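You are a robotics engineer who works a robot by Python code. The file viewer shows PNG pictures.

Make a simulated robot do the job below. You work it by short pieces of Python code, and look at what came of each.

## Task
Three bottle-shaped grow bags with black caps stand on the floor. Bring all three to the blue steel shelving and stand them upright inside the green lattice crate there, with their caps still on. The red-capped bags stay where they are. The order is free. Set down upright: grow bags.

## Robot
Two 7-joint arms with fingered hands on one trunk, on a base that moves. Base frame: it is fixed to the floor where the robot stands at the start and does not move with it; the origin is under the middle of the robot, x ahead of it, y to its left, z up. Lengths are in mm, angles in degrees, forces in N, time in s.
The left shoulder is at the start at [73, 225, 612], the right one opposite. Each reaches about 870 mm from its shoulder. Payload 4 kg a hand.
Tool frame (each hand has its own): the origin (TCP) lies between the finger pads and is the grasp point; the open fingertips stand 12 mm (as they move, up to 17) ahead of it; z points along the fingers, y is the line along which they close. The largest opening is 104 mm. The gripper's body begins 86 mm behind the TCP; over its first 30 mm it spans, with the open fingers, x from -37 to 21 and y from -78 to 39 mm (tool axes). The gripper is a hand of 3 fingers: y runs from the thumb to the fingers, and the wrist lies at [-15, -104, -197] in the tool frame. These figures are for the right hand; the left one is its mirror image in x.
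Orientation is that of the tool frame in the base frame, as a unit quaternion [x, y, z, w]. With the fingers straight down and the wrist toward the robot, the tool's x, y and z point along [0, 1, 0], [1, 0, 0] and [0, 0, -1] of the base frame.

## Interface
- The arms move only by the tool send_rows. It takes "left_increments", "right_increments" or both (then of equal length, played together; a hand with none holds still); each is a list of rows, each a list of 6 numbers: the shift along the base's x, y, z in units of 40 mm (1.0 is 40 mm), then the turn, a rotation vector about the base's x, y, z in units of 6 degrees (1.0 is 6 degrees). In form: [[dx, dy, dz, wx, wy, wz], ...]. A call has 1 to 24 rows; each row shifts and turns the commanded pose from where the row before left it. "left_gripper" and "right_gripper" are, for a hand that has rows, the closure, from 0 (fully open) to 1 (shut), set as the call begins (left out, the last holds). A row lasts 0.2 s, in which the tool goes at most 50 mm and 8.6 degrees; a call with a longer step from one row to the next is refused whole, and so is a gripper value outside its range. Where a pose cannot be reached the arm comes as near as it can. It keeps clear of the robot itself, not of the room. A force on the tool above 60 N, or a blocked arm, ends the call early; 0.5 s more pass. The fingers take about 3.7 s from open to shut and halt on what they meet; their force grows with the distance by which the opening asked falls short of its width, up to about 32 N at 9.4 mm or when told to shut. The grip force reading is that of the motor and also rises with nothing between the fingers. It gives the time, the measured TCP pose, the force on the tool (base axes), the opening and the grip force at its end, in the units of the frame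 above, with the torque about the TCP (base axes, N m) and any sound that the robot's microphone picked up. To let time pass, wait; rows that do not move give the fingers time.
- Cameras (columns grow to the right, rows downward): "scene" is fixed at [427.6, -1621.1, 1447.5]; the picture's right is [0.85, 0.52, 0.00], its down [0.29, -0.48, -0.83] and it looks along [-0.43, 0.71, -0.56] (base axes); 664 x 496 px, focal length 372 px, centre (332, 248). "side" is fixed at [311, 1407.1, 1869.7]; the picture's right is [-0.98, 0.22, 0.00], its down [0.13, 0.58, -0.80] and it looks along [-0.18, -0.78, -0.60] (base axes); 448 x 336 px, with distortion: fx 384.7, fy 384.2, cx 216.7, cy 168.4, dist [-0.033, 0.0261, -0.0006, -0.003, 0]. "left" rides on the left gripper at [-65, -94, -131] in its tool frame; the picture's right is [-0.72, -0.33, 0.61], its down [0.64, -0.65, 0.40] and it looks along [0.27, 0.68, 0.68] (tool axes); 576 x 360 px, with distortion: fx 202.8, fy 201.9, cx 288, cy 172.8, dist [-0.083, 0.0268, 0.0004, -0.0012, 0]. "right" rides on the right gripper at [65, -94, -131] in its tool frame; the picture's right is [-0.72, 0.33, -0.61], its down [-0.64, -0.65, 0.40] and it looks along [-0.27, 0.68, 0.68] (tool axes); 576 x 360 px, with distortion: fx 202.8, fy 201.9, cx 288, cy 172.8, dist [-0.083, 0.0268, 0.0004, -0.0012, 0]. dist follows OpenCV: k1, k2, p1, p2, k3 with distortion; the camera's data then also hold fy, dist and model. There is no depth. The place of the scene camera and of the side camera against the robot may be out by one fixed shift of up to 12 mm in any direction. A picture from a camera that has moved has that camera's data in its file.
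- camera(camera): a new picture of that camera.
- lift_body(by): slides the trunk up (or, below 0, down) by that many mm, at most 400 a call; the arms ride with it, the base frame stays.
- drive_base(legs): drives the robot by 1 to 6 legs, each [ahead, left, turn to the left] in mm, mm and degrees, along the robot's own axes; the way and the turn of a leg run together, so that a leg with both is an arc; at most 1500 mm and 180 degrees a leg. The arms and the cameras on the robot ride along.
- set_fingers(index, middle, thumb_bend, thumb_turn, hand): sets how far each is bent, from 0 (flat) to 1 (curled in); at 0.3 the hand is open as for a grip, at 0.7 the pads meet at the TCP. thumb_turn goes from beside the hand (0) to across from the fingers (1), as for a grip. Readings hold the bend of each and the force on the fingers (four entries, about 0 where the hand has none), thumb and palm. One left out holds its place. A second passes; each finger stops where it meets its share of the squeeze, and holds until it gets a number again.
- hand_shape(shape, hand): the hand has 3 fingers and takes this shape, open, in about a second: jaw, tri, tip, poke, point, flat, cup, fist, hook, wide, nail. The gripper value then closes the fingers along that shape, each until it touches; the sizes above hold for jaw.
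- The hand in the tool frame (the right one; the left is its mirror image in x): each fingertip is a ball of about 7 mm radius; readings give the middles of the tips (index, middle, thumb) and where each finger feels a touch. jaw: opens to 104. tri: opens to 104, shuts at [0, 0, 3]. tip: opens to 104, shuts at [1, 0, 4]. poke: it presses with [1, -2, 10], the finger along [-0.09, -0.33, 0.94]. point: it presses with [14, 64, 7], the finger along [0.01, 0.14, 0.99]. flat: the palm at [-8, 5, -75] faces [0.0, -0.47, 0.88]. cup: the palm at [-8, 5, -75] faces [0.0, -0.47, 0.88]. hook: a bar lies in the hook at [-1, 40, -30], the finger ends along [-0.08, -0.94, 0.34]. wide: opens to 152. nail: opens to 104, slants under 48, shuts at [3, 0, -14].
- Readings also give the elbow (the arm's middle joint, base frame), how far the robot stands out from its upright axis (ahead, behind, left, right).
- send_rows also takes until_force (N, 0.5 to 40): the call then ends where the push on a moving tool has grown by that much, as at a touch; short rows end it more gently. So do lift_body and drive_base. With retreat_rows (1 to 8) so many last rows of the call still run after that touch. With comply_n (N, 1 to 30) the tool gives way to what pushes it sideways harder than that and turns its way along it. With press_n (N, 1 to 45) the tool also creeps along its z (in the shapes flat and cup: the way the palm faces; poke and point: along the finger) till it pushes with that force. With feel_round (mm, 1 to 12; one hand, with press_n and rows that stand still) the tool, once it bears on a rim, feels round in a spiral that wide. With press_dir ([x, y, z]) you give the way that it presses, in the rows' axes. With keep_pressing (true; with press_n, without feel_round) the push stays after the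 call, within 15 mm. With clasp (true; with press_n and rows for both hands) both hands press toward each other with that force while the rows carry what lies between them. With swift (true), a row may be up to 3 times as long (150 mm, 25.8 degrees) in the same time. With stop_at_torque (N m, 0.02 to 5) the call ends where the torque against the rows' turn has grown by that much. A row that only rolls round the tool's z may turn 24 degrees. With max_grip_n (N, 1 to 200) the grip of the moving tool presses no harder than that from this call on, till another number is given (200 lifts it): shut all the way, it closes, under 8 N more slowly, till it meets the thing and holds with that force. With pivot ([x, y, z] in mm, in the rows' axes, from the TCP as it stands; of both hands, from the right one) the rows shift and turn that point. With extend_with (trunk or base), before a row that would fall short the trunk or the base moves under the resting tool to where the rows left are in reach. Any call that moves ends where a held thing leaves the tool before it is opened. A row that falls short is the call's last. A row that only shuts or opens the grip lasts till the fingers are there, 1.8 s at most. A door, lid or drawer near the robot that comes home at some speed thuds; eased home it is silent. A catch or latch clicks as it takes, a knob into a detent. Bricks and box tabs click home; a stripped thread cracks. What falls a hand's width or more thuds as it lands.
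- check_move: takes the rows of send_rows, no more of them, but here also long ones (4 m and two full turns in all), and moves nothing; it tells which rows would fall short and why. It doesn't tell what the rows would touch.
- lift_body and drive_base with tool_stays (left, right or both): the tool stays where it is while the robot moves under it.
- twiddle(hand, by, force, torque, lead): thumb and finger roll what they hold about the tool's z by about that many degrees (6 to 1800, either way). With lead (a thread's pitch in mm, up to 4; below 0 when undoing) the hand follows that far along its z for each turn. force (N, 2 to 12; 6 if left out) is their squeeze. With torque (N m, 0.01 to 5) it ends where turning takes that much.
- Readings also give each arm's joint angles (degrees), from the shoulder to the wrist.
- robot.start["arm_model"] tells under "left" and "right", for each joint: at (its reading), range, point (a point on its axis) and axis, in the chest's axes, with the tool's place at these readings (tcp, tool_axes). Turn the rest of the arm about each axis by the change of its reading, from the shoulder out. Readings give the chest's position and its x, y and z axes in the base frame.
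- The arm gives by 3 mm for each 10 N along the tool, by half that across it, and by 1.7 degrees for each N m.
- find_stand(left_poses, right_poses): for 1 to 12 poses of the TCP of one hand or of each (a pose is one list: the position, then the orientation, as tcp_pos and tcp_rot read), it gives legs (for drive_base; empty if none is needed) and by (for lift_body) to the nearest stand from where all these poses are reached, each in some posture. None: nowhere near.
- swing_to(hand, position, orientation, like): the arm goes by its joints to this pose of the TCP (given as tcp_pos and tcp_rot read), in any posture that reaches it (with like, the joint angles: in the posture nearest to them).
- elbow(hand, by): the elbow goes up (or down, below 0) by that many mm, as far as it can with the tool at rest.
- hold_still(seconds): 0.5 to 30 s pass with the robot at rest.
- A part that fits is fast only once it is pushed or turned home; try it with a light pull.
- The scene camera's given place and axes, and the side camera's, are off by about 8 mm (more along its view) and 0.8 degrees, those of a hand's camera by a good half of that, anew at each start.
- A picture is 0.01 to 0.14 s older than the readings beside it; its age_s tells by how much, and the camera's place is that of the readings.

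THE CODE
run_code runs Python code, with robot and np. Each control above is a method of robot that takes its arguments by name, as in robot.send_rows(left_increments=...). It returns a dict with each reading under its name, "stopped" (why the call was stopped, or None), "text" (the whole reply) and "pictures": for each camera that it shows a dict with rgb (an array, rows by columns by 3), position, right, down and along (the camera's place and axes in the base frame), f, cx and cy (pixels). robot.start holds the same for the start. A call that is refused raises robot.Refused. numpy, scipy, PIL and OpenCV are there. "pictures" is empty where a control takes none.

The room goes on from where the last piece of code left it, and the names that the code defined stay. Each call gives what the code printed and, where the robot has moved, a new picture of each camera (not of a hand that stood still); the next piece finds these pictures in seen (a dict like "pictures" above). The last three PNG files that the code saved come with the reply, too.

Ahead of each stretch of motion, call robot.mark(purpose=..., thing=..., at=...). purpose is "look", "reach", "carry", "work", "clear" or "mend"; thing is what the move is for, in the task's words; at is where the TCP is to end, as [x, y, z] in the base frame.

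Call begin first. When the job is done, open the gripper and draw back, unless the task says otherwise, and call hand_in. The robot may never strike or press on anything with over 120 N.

Request:
begin()

```text
The code runs in /workdir/runs/start0.
t: 0.0
left_tcp_pos: [515.1, 169.2, 238.3]
left_tcp_rot: [0.708, 0.706, 0.0, 0.0]
left_wrist_force: [-0.2, -0.1, -0.3]
left_ft_torque: [-0.04, 0.02, -0.02]
left_grip_width: 103.6
left_grip_force: 0.1
left_shape: jaw
left_bend: [0.3, 0.3, 0.3, 0.97]
left_finger forces: [0.0, 0.1, 0.1, 0.0, 0.1, 0.1]
left_fingertips: [[-5.5, 58.0, 3.0], [10.9, 59.2, 3.0], [0.1, -58.2, 1.7]]
left_joint angles: [7.5, 17.1, -16.0, 117.9, 5.1, -84.8, 23.8]
left_elbow: [143.5, 309.9, 309.6]
right_tcp_pos: [528.9, -247.2, 280.0]
right_tcp_rot: [0.707, 0.707, 0.0, -0.001]
right_wrist_force: [-0.1, 0.3, 0.7]
right_ft_torque: [0.0, -0.01, 0.01]
right_grip_width: 103.7
right_grip_force: 0.1
right_shape: jaw
right_bend: [0.3, 0.3, 0.3, 0.97]
right_finger forces: [0.0, 0.0, 0.0, 0.0, 0.0, 0.0]
right_fingertips: [[5.7, 58.8, 2.8], [-10.8, 59.4, 3.8], [-0.1, -59.4, 2.3]]
right_joint angles: [10.0, 30.1, -8.3, 118.9, 20.6, -85.8, 23.2]
right_elbow: [155.4, -378.7, 341.3]
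trunk travel left (down, up): [-27.0, 913.0]
robot x, y, heading: [-3.1, 2.5, 0.2]
stands out: [605.0, 336.0, 376.0, 453.0]
chest position: [0.3, -0.3, 611.6]
chest axes: [[1.0, 0.0, -0.0019], [0.0, 1.0, 0.0004], [0.0019, -0.0004, 1.0]]
at 0 s; pictures: scene, right, left, side
```

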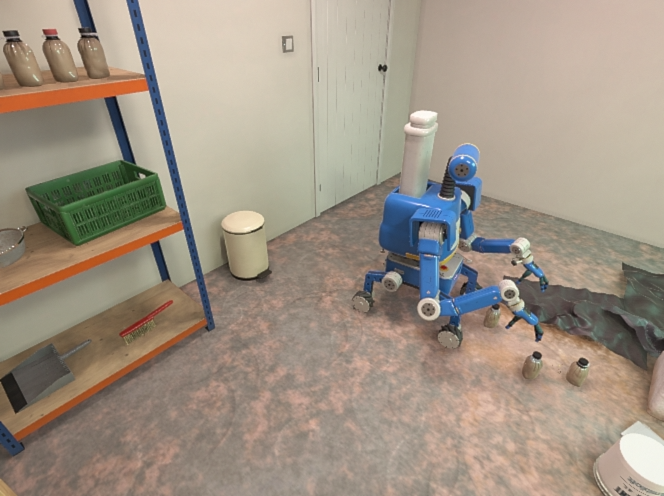

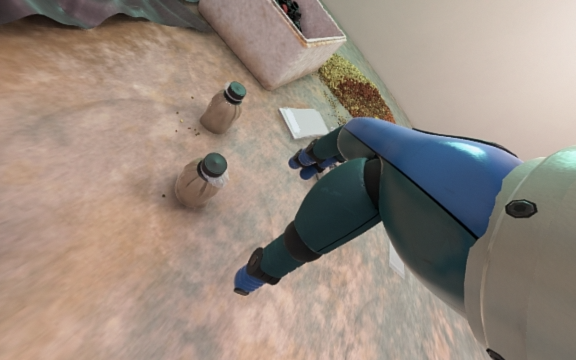

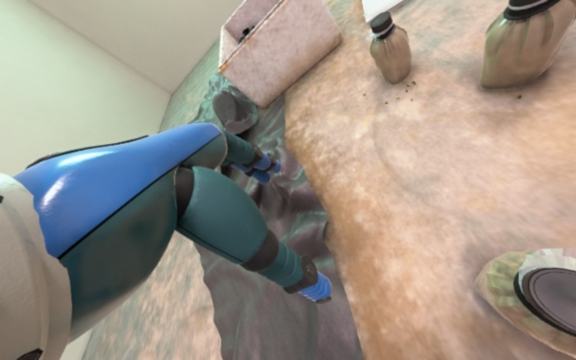

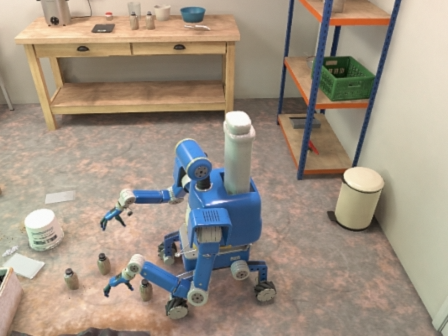

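```python
from PIL import Image
import cv2
P=robot.start['pictures']
for k,v in P.items():
    print(k,{a:(b if a!='rgb' else b.shape) for a,b in v.items()})
print([k for k in robot.start.keys()])
print(robot.start['arm_model'])
def save(pic,name,box=None,s=3):
    im=Image.fromarray(pic['rgb'] if isinstance(pic,dict) else pic)
    if box: im=im.crop(box)
    im=im.resize((int(im.width*s),int(im.height*s)),Image.LANCZOS); im.save(name)
save(P['scene'],'a.png',None,2.5)
save(P['side'],'b.png',None,3.5)
save(P['scene'],'c.png',(440,260,640,420),6)
```

```text
scene {'position': array([  427.6, -1621.1,  1447.5]), 'right': array([0.8536, 0.521 , 0.    ]), 'down': array([ 0.2914, -0.4774, -0.829 ]), 'along': array([-0.4319,  0.7076, -0.5593]), 'f': 372.1, 'cx': 332.0, 'cy': 248.0, 'age_s': 0.037, 'rgb': (496, 664, 3)}
right {'position': array([ 436.2, -182.4,  411. ]), 'right': array([ 0.3296, -0.7181,  0.6128]), 'down': array([-0.6528, -0.6424, -0.4017]), 'along': array([ 0.6821, -0.2677, -0.6804]), 'f': 202.8, 'cx': 288.0, 'cy': 172.8, 'fy': 201.9, 'dist': array([-0.083 ,  0.0268,  0.0004, -0.0012,  0.    ]), 'model': 'radial', 'age_s': 0.032, 'rgb': (360, 576, 3)}
left {'position': array([422.5, 105.2, 370.9]), 'right': array([-0.327 , -0.7188, -0.6135]), 'down': array([-0.653 ,  0.6411, -0.4031]), 'along': array([ 0.6831,  0.2688, -0.6791]), 'f': 202.8, 'cx': 288.0, 'cy': 172.8, 'fy': 201.9, 'dist': array([-0.083 ,  0.0268,  0.0004, -0.0012,  0.    ]), 'model': 'radial', 'age_s': 0.023, 'rgb': (360, 576, 3)}
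side {'position': array([ 311. , 1407.1, 1869.7]), 'right': array([-0.9753,  0.221 ,  0.    ]), 'down': array([ 0.1322,  0.5834, -0.8013]), 'along': array([-0.1771, -0.7815, -0.5982]), 'f': 384.7, 'cx': 216.7, 'cy': 168.4, 'fy': 384.2, 'dist': array([-0.033 ,  0.0261, -0.0006, -0.003 ,  0.    ]), 'model': 'radial', 'age_s': 0.036, 'rgb': (336, 448, 3)}
['stopped', 'text', 't', 'left_tcp_pos', 'left_tcp_rot', 'left_wrist_force', 'left_ft_torque', 'left_grip_width', 'left_grip_force', 'left_shape', 'left_bend', 'left_finger forces', 'left_fingertips', 'left_joint angles', 'left_elbow', 'right_tcp_pos', 'right_tcp_rot', 'right_wrist_force', 'right_ft_torque', 'right_grip_width', 'right_grip_force', 'right_shape', 'right_bend', 'right_finger forces', 'right_fingertips', 'right_joint angles', 'right_elbow', 'trunk travel left (down, up)', 'robot x, y, heading', 'stands out', 'chest position', 'chest axes', 'pictures', 'arm_model']
{'left': {'at': [7.47, 17.12, -15.97, 117.91, 5.11, -84.85, 23.78], 'range': [[-66.0, 170.0], [-23.0, 147.0], [-147.0, 147.0], [2.0, 144.0], [-164.0, 164.0], [-115.0, 115.0], [-172.0, 172.0]], 'point': [[68.9, 155.2, 0.9], [71.5, 225.2, 1.1], [84.2, 253.2, -89.9], [142.3, 309.4, -300.9], [239.1, 271.9, -276.4], [409.0, 184.5, -172.1], [442.2, 184.5, -216.0]], 'axis': [[0.0006, -0.9554, -0.2952], [0.9913, -0.0384, 0.126], [-0.1317, -0.2914, 0.9475], [-0.2723, -0.9084, -0.3173], [-0.7806, 0.4014, -0.4791], [-0.3214, -0.9152, -0.2431], [-0.604, 0.0004, 0.797]], 'slides': [False, False, False, False, False, False, False], 'tcp': [513.9, 169.3, -369.1], 'tool_axes': [[0.0, 1.0, -0.0005], [1.0, 0.0, 0.0027], [0.0027, -0.0005, -1.0]]}, 'right': {'at': [10.01, 30.07, -8.25, 118.95, 20.57, -85.79, 23.22], 'range': [[-66.0, 170.0], [-23.0, 147.0], [-147.0, 147.0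], [2.0, 144.0], [-164.0, 164.0], [-115.0, 115.0], [-172.0, 172.0]], 'point': [[68.9, -154.8, 1.1], [72.5, -224.7, 1.4], [88.9, -272.4, -80.3], [156.6, -378.4, -268.0], [254.7, -348.6, -238.3], [423.2, -262.9, -130.7], [456.4, -262.9, -174.5]], 'axis': [[-0.0006, -0.9552, 0.2959], [-0.9845, -0.0515, -0.168], [0.1711, -0.4969, -0.8507], [0.102, -0.8499, 0.517], [0.7747, 0.3939, 0.4947], [0.3148, -0.9187, 0.2385], [0.6037, -0.0001, -0.7972]], 'slides': [False, False, False, False, False, False, False], 'tcp': [528.2, -247.9, -327.7], 'tool_axes': [[-0.0005, 1.0, -0.0005], [1.0, 0.0005, 0.0024], [0.0024, -0.0005, -1.0]]}}
at 0 s; pictures: a.png, b.png, c.png
```

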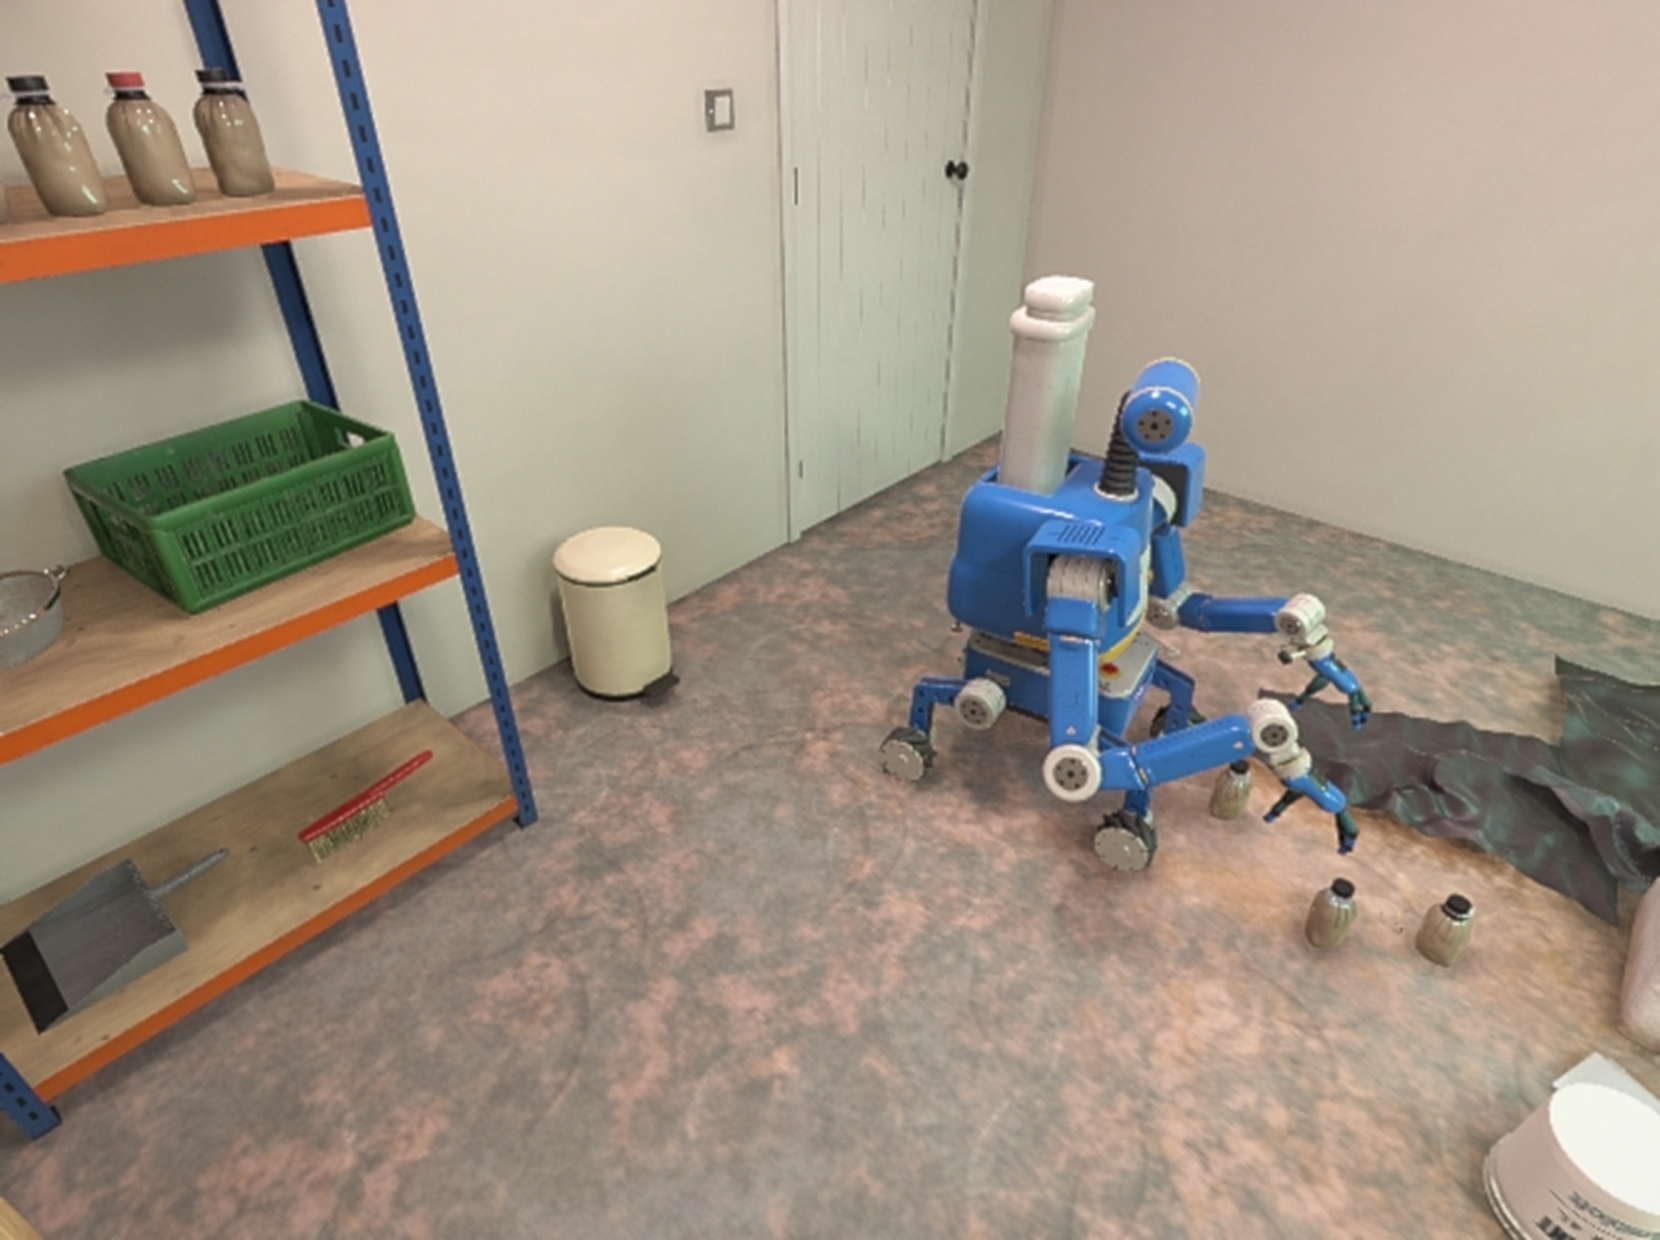

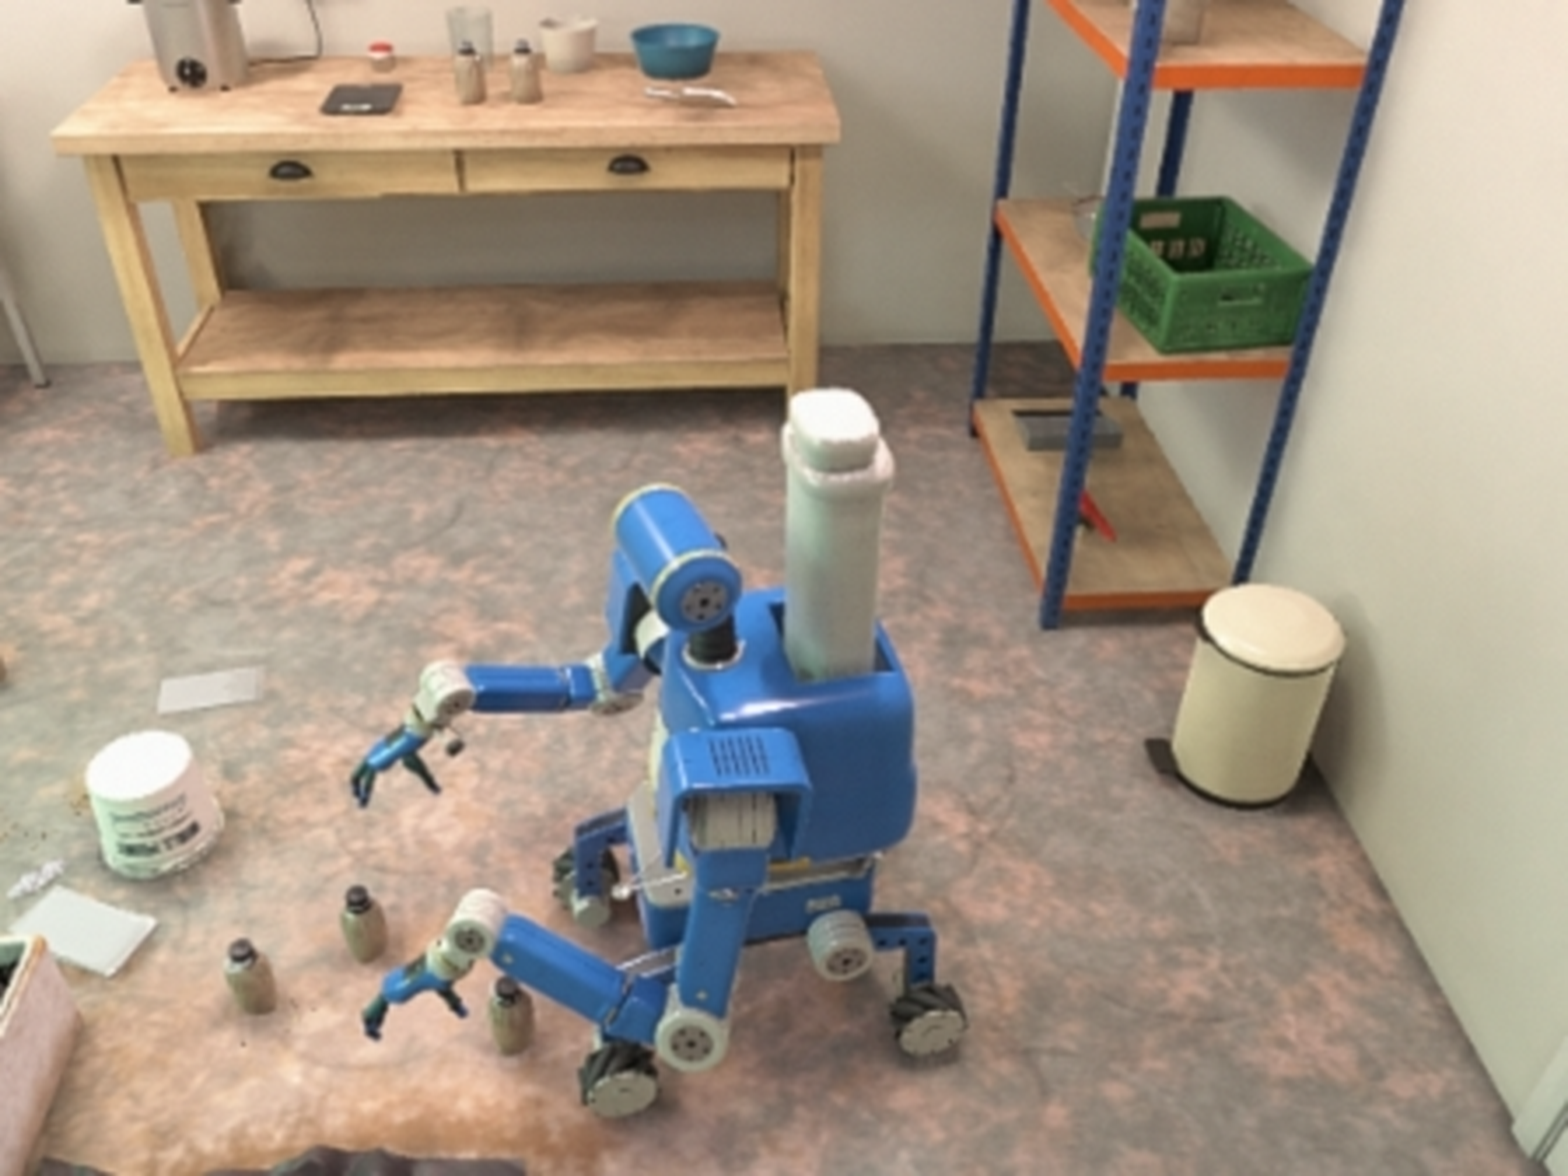

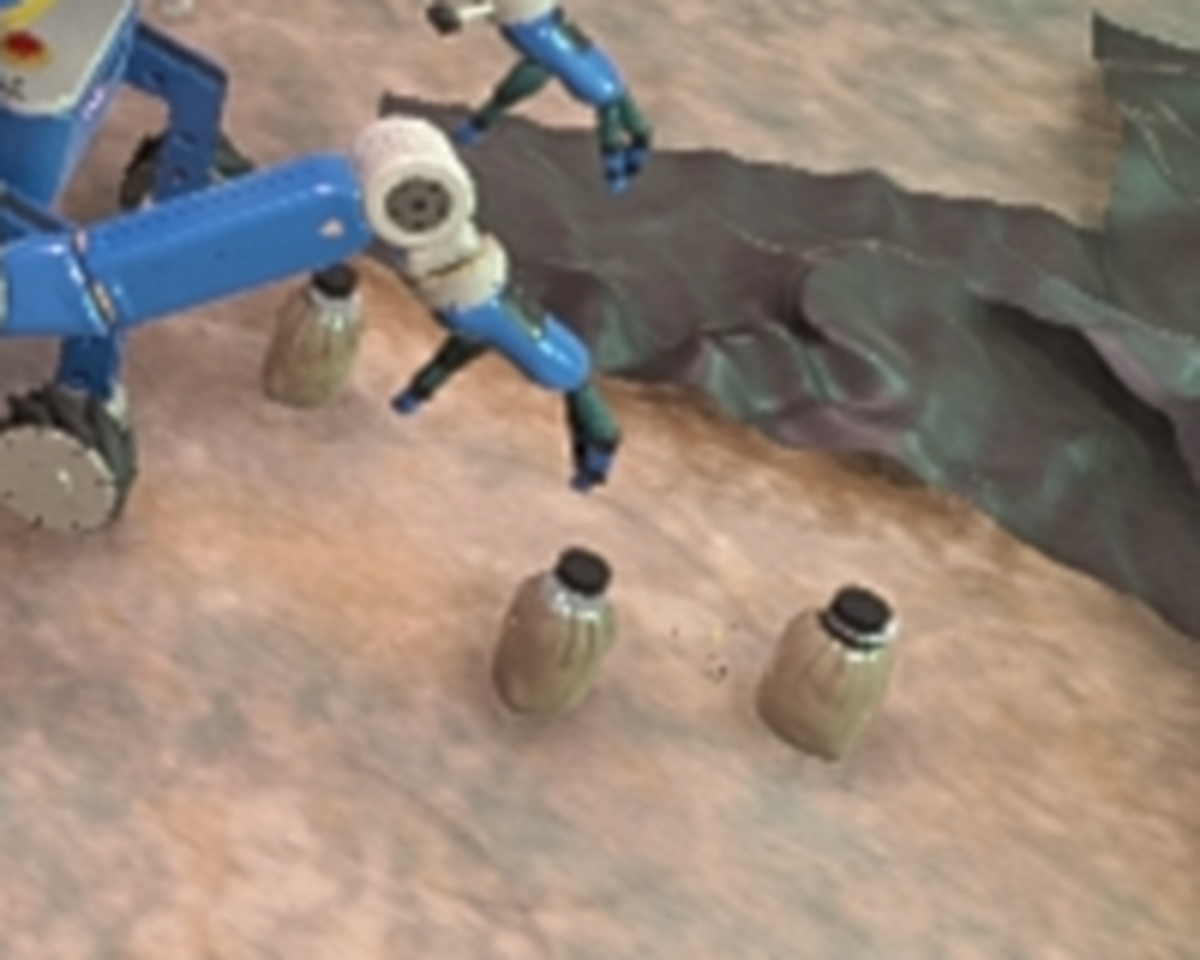

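```python
save(P['right'],'a.png',(150,60,300,230),7)
save(P['left'],'b.png',(340,0,576,360),3.5)
save(P['side'],'c.png',(50,240,170,320),10)
```

```text
at 0 s; pictures: a.png, b.png, c.png
```

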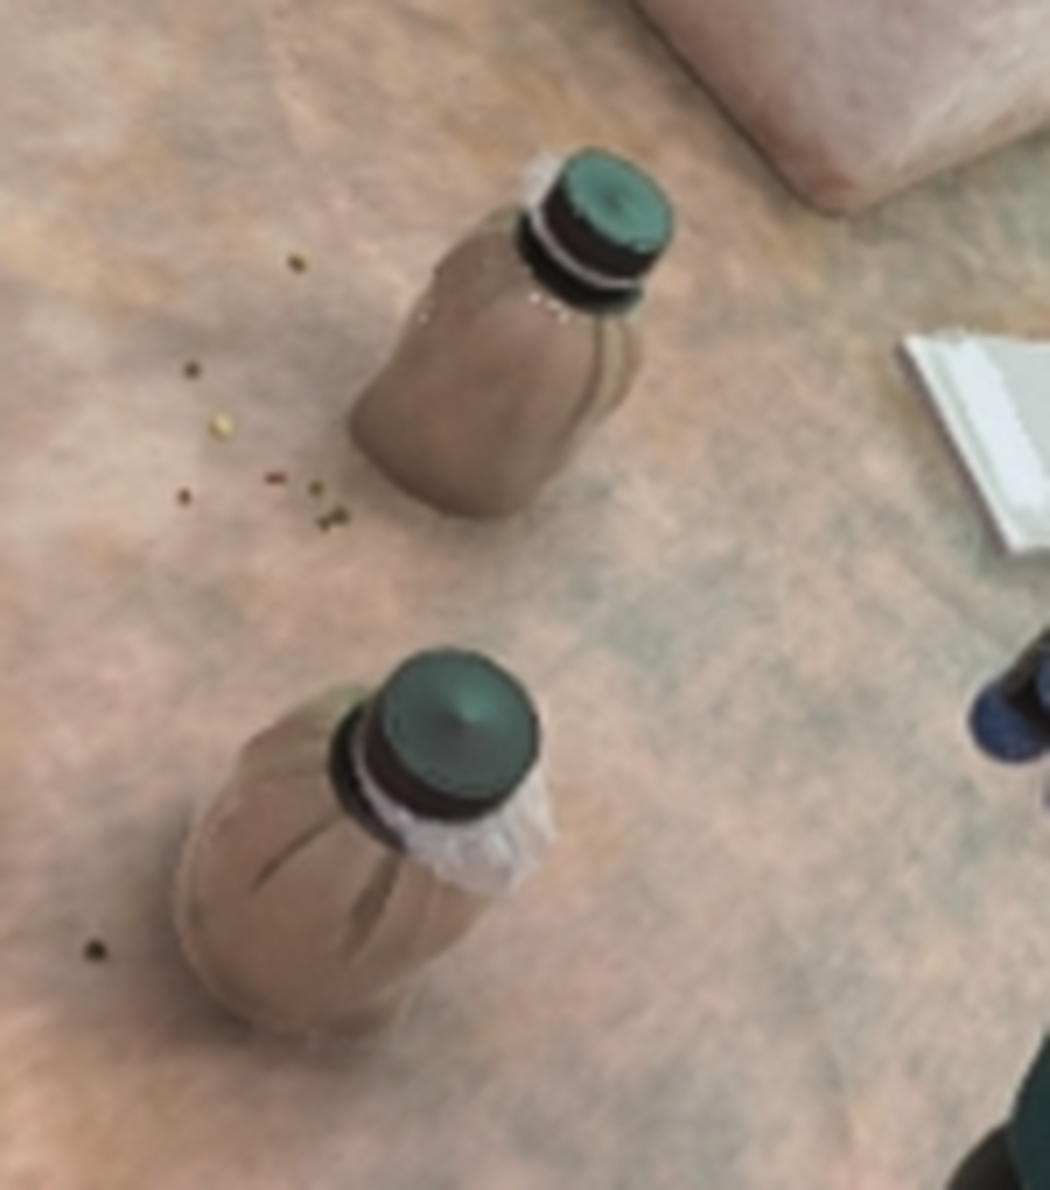

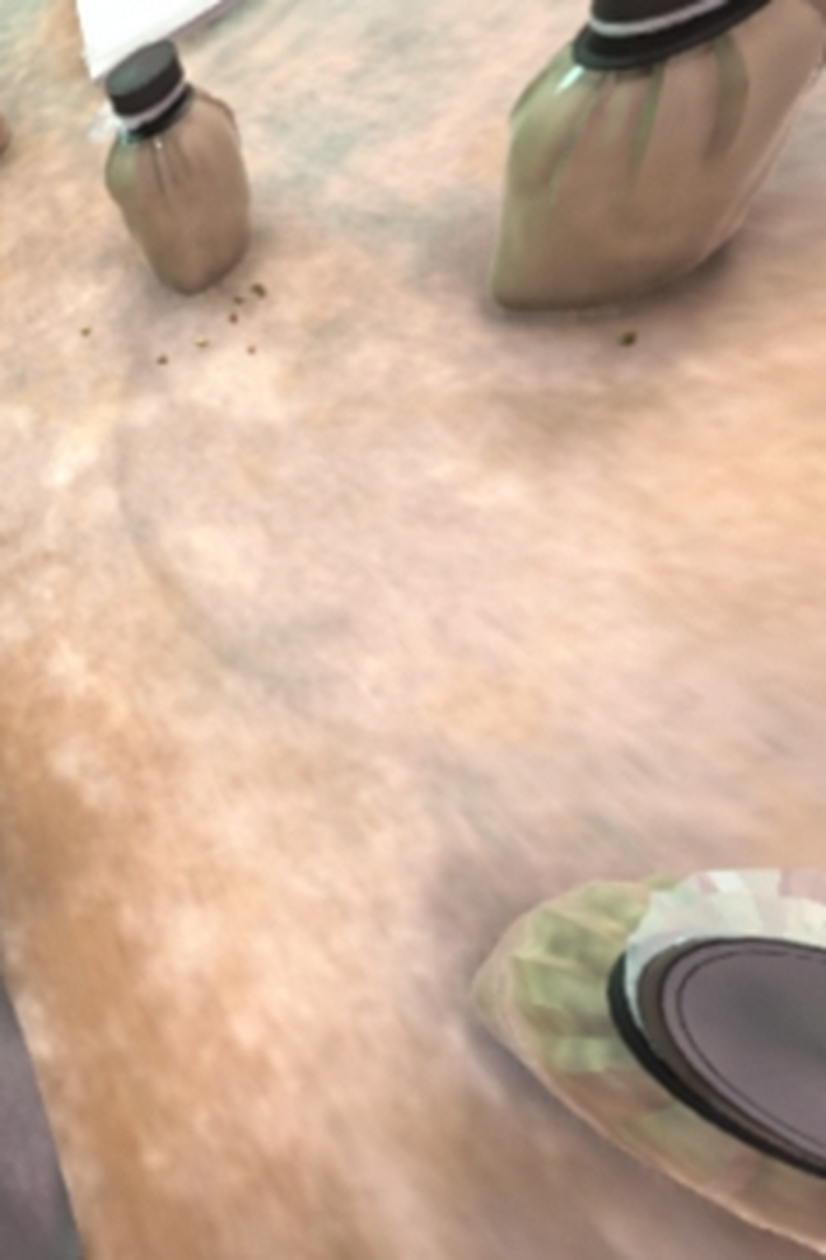

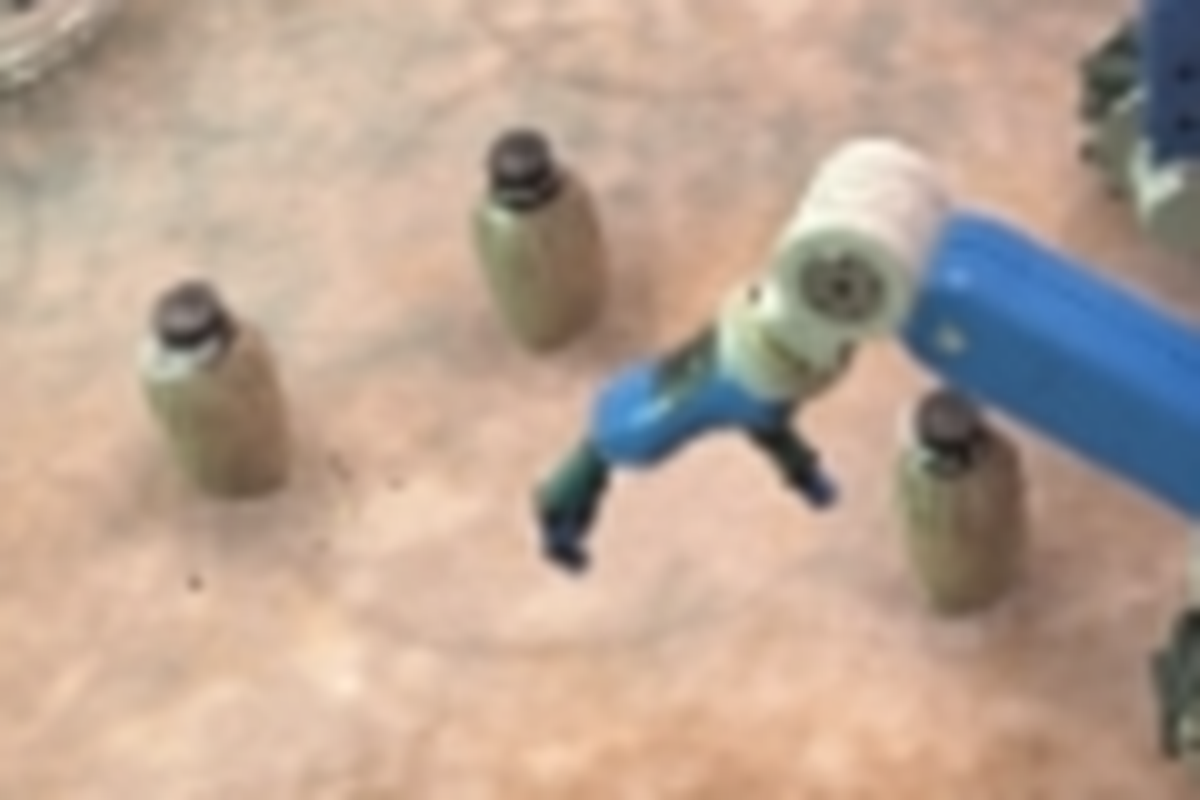

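```python
from scipy.spatial.transform import Rotation as Rot
from scipy.optimize import least_squares
np.set_printoptions(precision=1,suppress=True)
def ray(pic,u,v):
    f=pic['f'];fy=pic.get('fy',f)
    K=np.array([[f,0,pic['cx']],[0,fy,pic['cy']],[0,0,1.]])
    if 'dist' in pic:
        p=cv2.undistortPointsIter(np.array([[[u,v]]],float),K,np.array(pic['dist'],float),None,None,(cv2.TERM_CRITERIA_COUNT|cv2.TERM_CRITERIA_EPS,100,1e-9))[0,0]
    else: p=((u-pic['cx'])/f,(v-pic['cy'])/fy)
    d=np.array(pic['right'])*p[0]+np.array(pic['down'])*p[1]+np.array(pic['along'])
    return np.array(pic['position'],float),d/np.linalg.norm(d)
def proj(pic,X):
    X=np.atleast_2d(np.array(X,float))-pic['position']
    c=np.stack([X@pic['right'],X@pic['down'],X@pic['along']],1)
    x=c[:,0]/c[:,2];y=c[:,1]/c[:,2]
    if 'dist' in pic:
        k1,k2,p1,p2,k3=pic['dist'];r2=x*x+y*y;g=1+k1*r2+k2*r2**2+k3*r2**3
        x,y=x*g+2*p1*x*y+p2*(r2+2*x*x),y*g+p1*(r2+2*y*y)+2*p2*x*y
    return np.stack([x*pic['f']+pic['cx'],y*pic.get('fy',pic['f'])+pic['cy']],1)
def tri(*obs):
    A=np.zeros((3,3));b=np.zeros(3);rs=[ray(*o) for o in obs]
    for o,d in rs:
        M=np.eye(3)-np.outer(d,d);A+=M;b+=M@o
    X=np.linalg.solve(A,b)
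    return X,[round(float(np.linalg.norm(np.cross(X-o,d))),1) for o,d in rs]
def onz(pic,u,v,z=0):
    o,d=ray(pic,u,v);return o+d*(z-o[2])/d[2]
S,D,R,L=P['scene'],P['side'],P['right'],P['left']
# caps top centre
oA=[(S,440+583/6,260+567/6),(D,50+52.0,240+15.2),(R,150+460/7,60+722/7)]
oB=[(S,440+860/6,260+606/6),(D,50+18.7,240+30.7),(R,150+617/7,60+200/7),(L,340+141/3.5,68/3.5)]
oC=[(S,440+337/6,260+275/6),(D,50+94.7,240+41.2),(L,340+810/3.5,1030/3.5)]
for o in (oA,oB,oC):
    print(tri(*o),tri(*o[:2]))
print(tri(*oB[2:]))
for o in (oA,oB,oC):
    print([onz(*x,z=125) for x in o])
# shelf
print('foot near',onz(S,527/2.5,823/2.5),onz(D,1050/3.5,627/3.5))
print('foot far',onz(S,40/2.5,1135/2.5),onz(D,975/3.5,435/3.5))
save(S,'a.png',(0,140,220,300),7)
save(D,'b.png',(270,0,410,190),7)
save(S,'c.png',(0,0,180,130),7)
```

```text
(array([ 631.6, -185. ,  123.3]), [6.4, 7.4, 9.7]) (array([ 632. , -194.4,  123.6]), [1.4, 1.4])
(array([ 812.1, -114. ,  125.1]), [10.8, 3.8, 11.0, 3.9]) (array([ 812.5, -122.9,  119.6]), [3.1, 3.1])
(array([402.4,  47.9, 121.1]), [6.7, 4.8, 9.4]) (array([406.3,  42.5, 121.3]), [2.0, 2.0])
(array([ 797. , -106.3,  138.5]), [0.2, 0.2])
[array([ 630.4, -196.2,  125. ]), array([ 633.2, -193.3,  125. ]), array([ 629.3, -175.4,  125. ])]
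[array([ 807.8, -129.9,  125. ]), array([ 814.2, -118.9,  125. ]), array([ 814.6, -102.6,  125. ]), array([ 819.1, -118.7,  125. ])]
[array([408.4,  37.9, 125. ]), array([404.1,  45.4, 125. ]), array([395.1,  54.1, 125. ])]
foot near [-836.4 -772.9    0. ] [-849.7 -753.     0. ]
foot far [ -987.5 -1619.9     0. ] [ -980.8 -1596.7     0. ]
at 0 s; pictures: a.png, b.png, c.png
```

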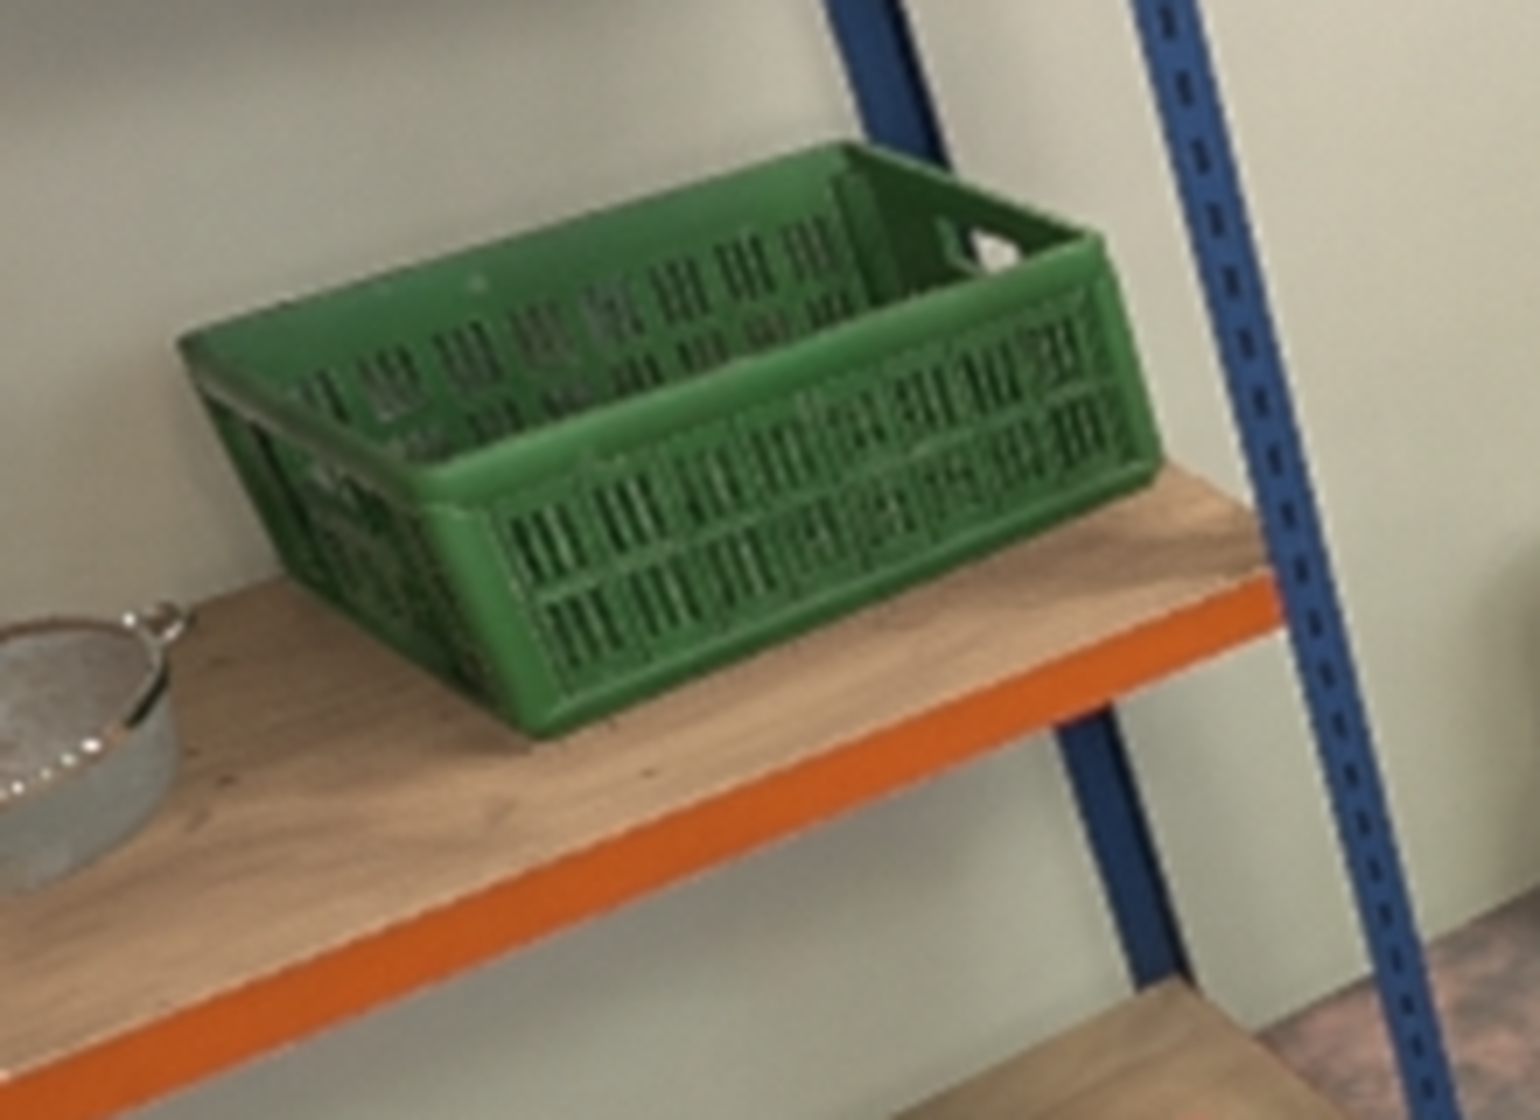

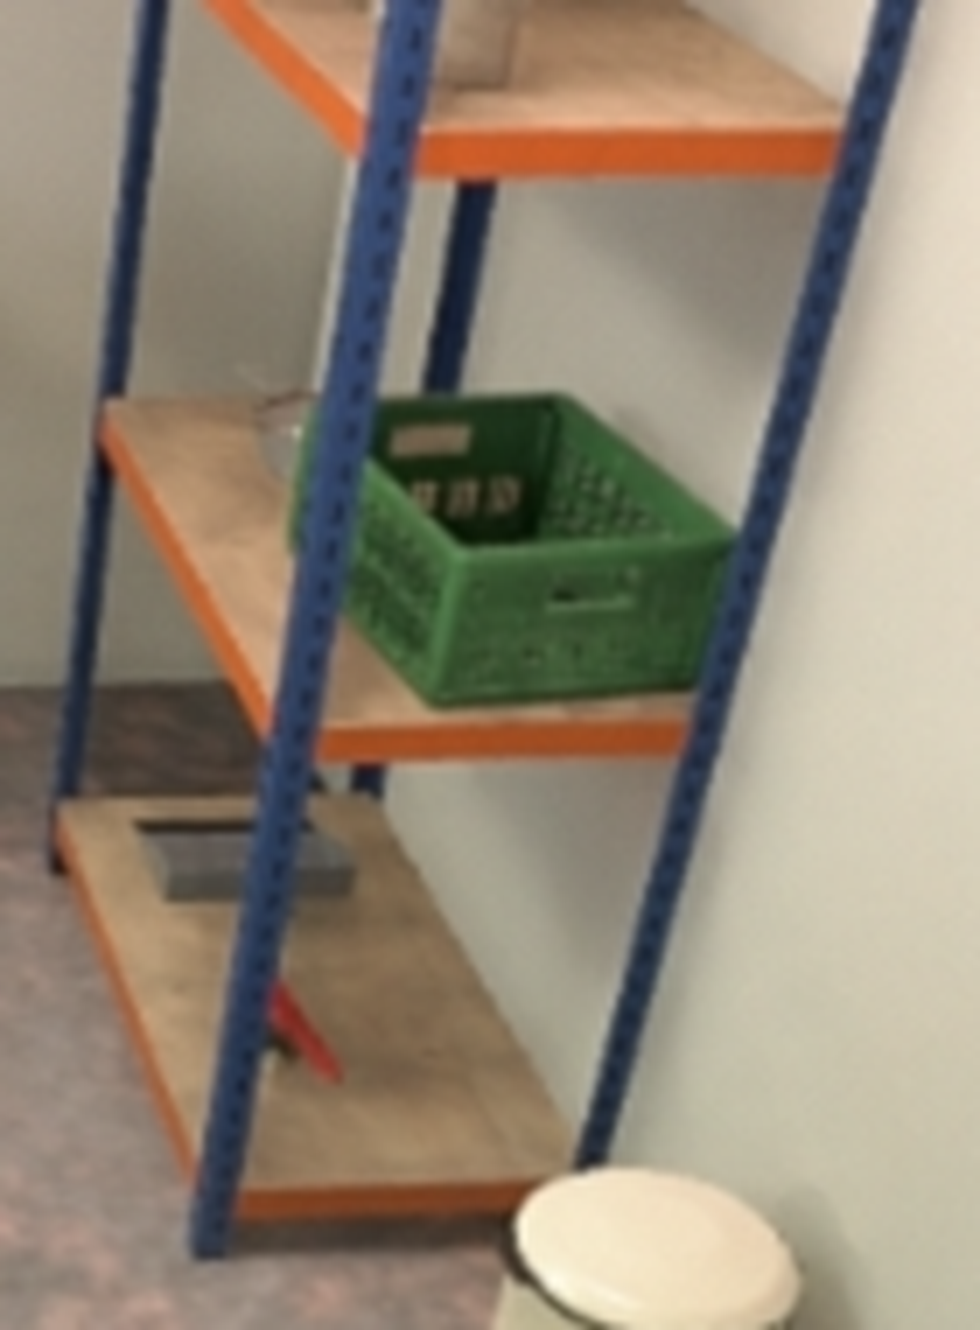

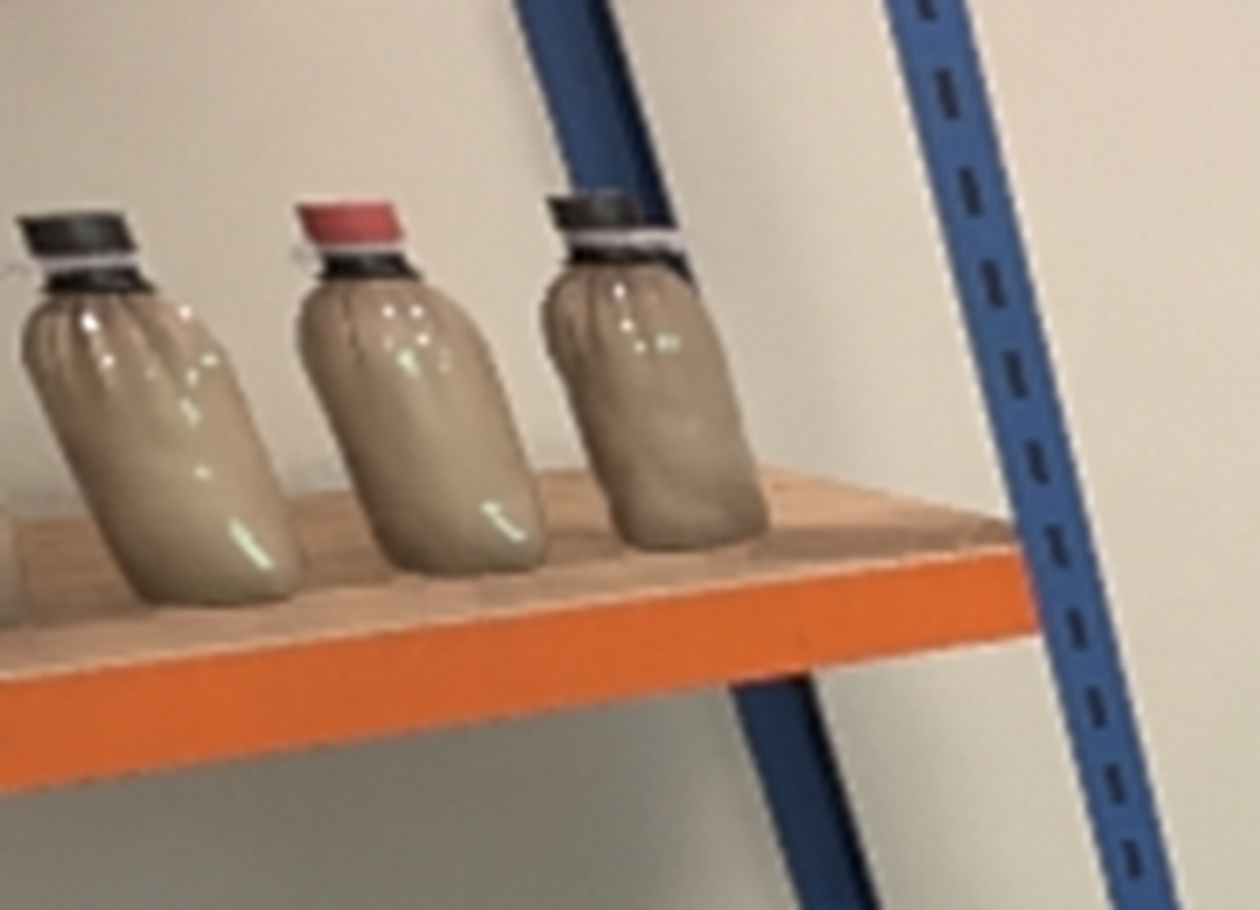

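```python
sa=lambda x,y:(S,x/7,140+y/7)
sb=lambda x,y:(D,270+x/7,y/7)
sc=lambda x,y:(S,x/7,y/7)
pts={'crate top front near':(sa(1100,235),sb(458,548)),
'crate top back near':(sa(843,141),sb(745,535)),
'crate top back far':(sa(180,341),sb(563,394)),
'crate top front far':(sa(422,478),sb(310,402)),
'crate bot front near':(sa(1160,482),sb(432,706)),
'crate bot front far':(sa(537,742),sb(290,548)),
'mid shelf top corner':(sa(1290,562),sb(285,730)),
'top shelf top corner':(sc(1030,545),sb(385,132)),
'top shelf bottom corner':(sc(1050,632),sb(380,180)),
}
for k,o in pts.items(): print(k,tri(*o))
print('bin',onz(S,622/2.5,675/2.5),onz(D,1235/3.5,765/3.5), 'pedal',onz(S,678/2.5,682/2.5),onz(D,1147/3.5,745/3.5))
print('bench legs',onz(D,182/3.5,452/3.5),onz(D,800/3.5,425/3.5))
print('tub',onz(D,165/3.5,835/3.5),'paper',onz(D,260/3.5,670/3.5),onz(D,258/3.5,697/3.5),onz(D,157/3.5,918/3.5))
print('tarp',onz(S,1260/2.5,692/2.5),onz(S,1340/2.5,810/2.5),onz(D,525/3.5,1162/3.5),onz(S,1617/2.5,920/2.5))
print('box',onz(D,80/3.5,1020/3.5))
print('wheels',onz(D,620/3.5,1095/3.5,60),onz(D,932/3.5,1032/3.5,60),onz(S,1120/2.5,848/2.5,60),onz(S,902/2.5,760/2.5,60))
save(R,'a.png',None,2.8)
save(L,'b.png',None,2.8)
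```

```text
crate top front near (array([-979.8, -741.7,  831.3]), [4.7, 4.7])
crate top back near (array([-1272. ,  -719.7,   826.5]), [5.4, 5.4])
crate top back far (array([-1290.5, -1105.3,   827.4]), [1.4, 1.4])
crate top front far (array([-1002.8, -1124.3,   831.6]), [3.8, 3.8])
crate bot front near (array([-985.6, -744.7,  663.4]), [5.6, 5.6])
crate bot front far (array([-1006.6, -1125.2,   668.5]), [1.6, 1.6])
mid shelf top corner (array([-842.5, -761.5,  650. ]), [0.0, 0.0])
top shelf top corner (array([-847.7, -761.8, 1217.3]), [2.1, 2.1])
top shelf bottom corner (array([-849.9, -761.6, 1176.7]), [2.2, 2.2])
bin [-1013.3  -281.7     0. ] [-1037.8  -256.2     0. ] pedal [-872.5 -229.9    0. ] [-891.9 -349.2    0. ]
bench legs [ 1135. -1983.     0.] [ -524.2 -1755.3     0. ]
tub [1008.4 -530.     0. ] paper [ 867.  -988.8    0. ] [ 865.1 -898.2   -0. ] [ 998.2 -326.6    0. ]
tarp [393.3 495.1   0. ] [617.5 158.4   0. ] [408.1 274.9   0. ] [1100.4  120.2    0. ]
box [1094.2 -132.4    0. ]
wheels [257.  234.2  60. ] [-234.2  233.7   60. ] [ 255.9 -250.8   60. ] [-225.5 -249.8   60. ]
at 0 s; pictures: a.png, b.png
```

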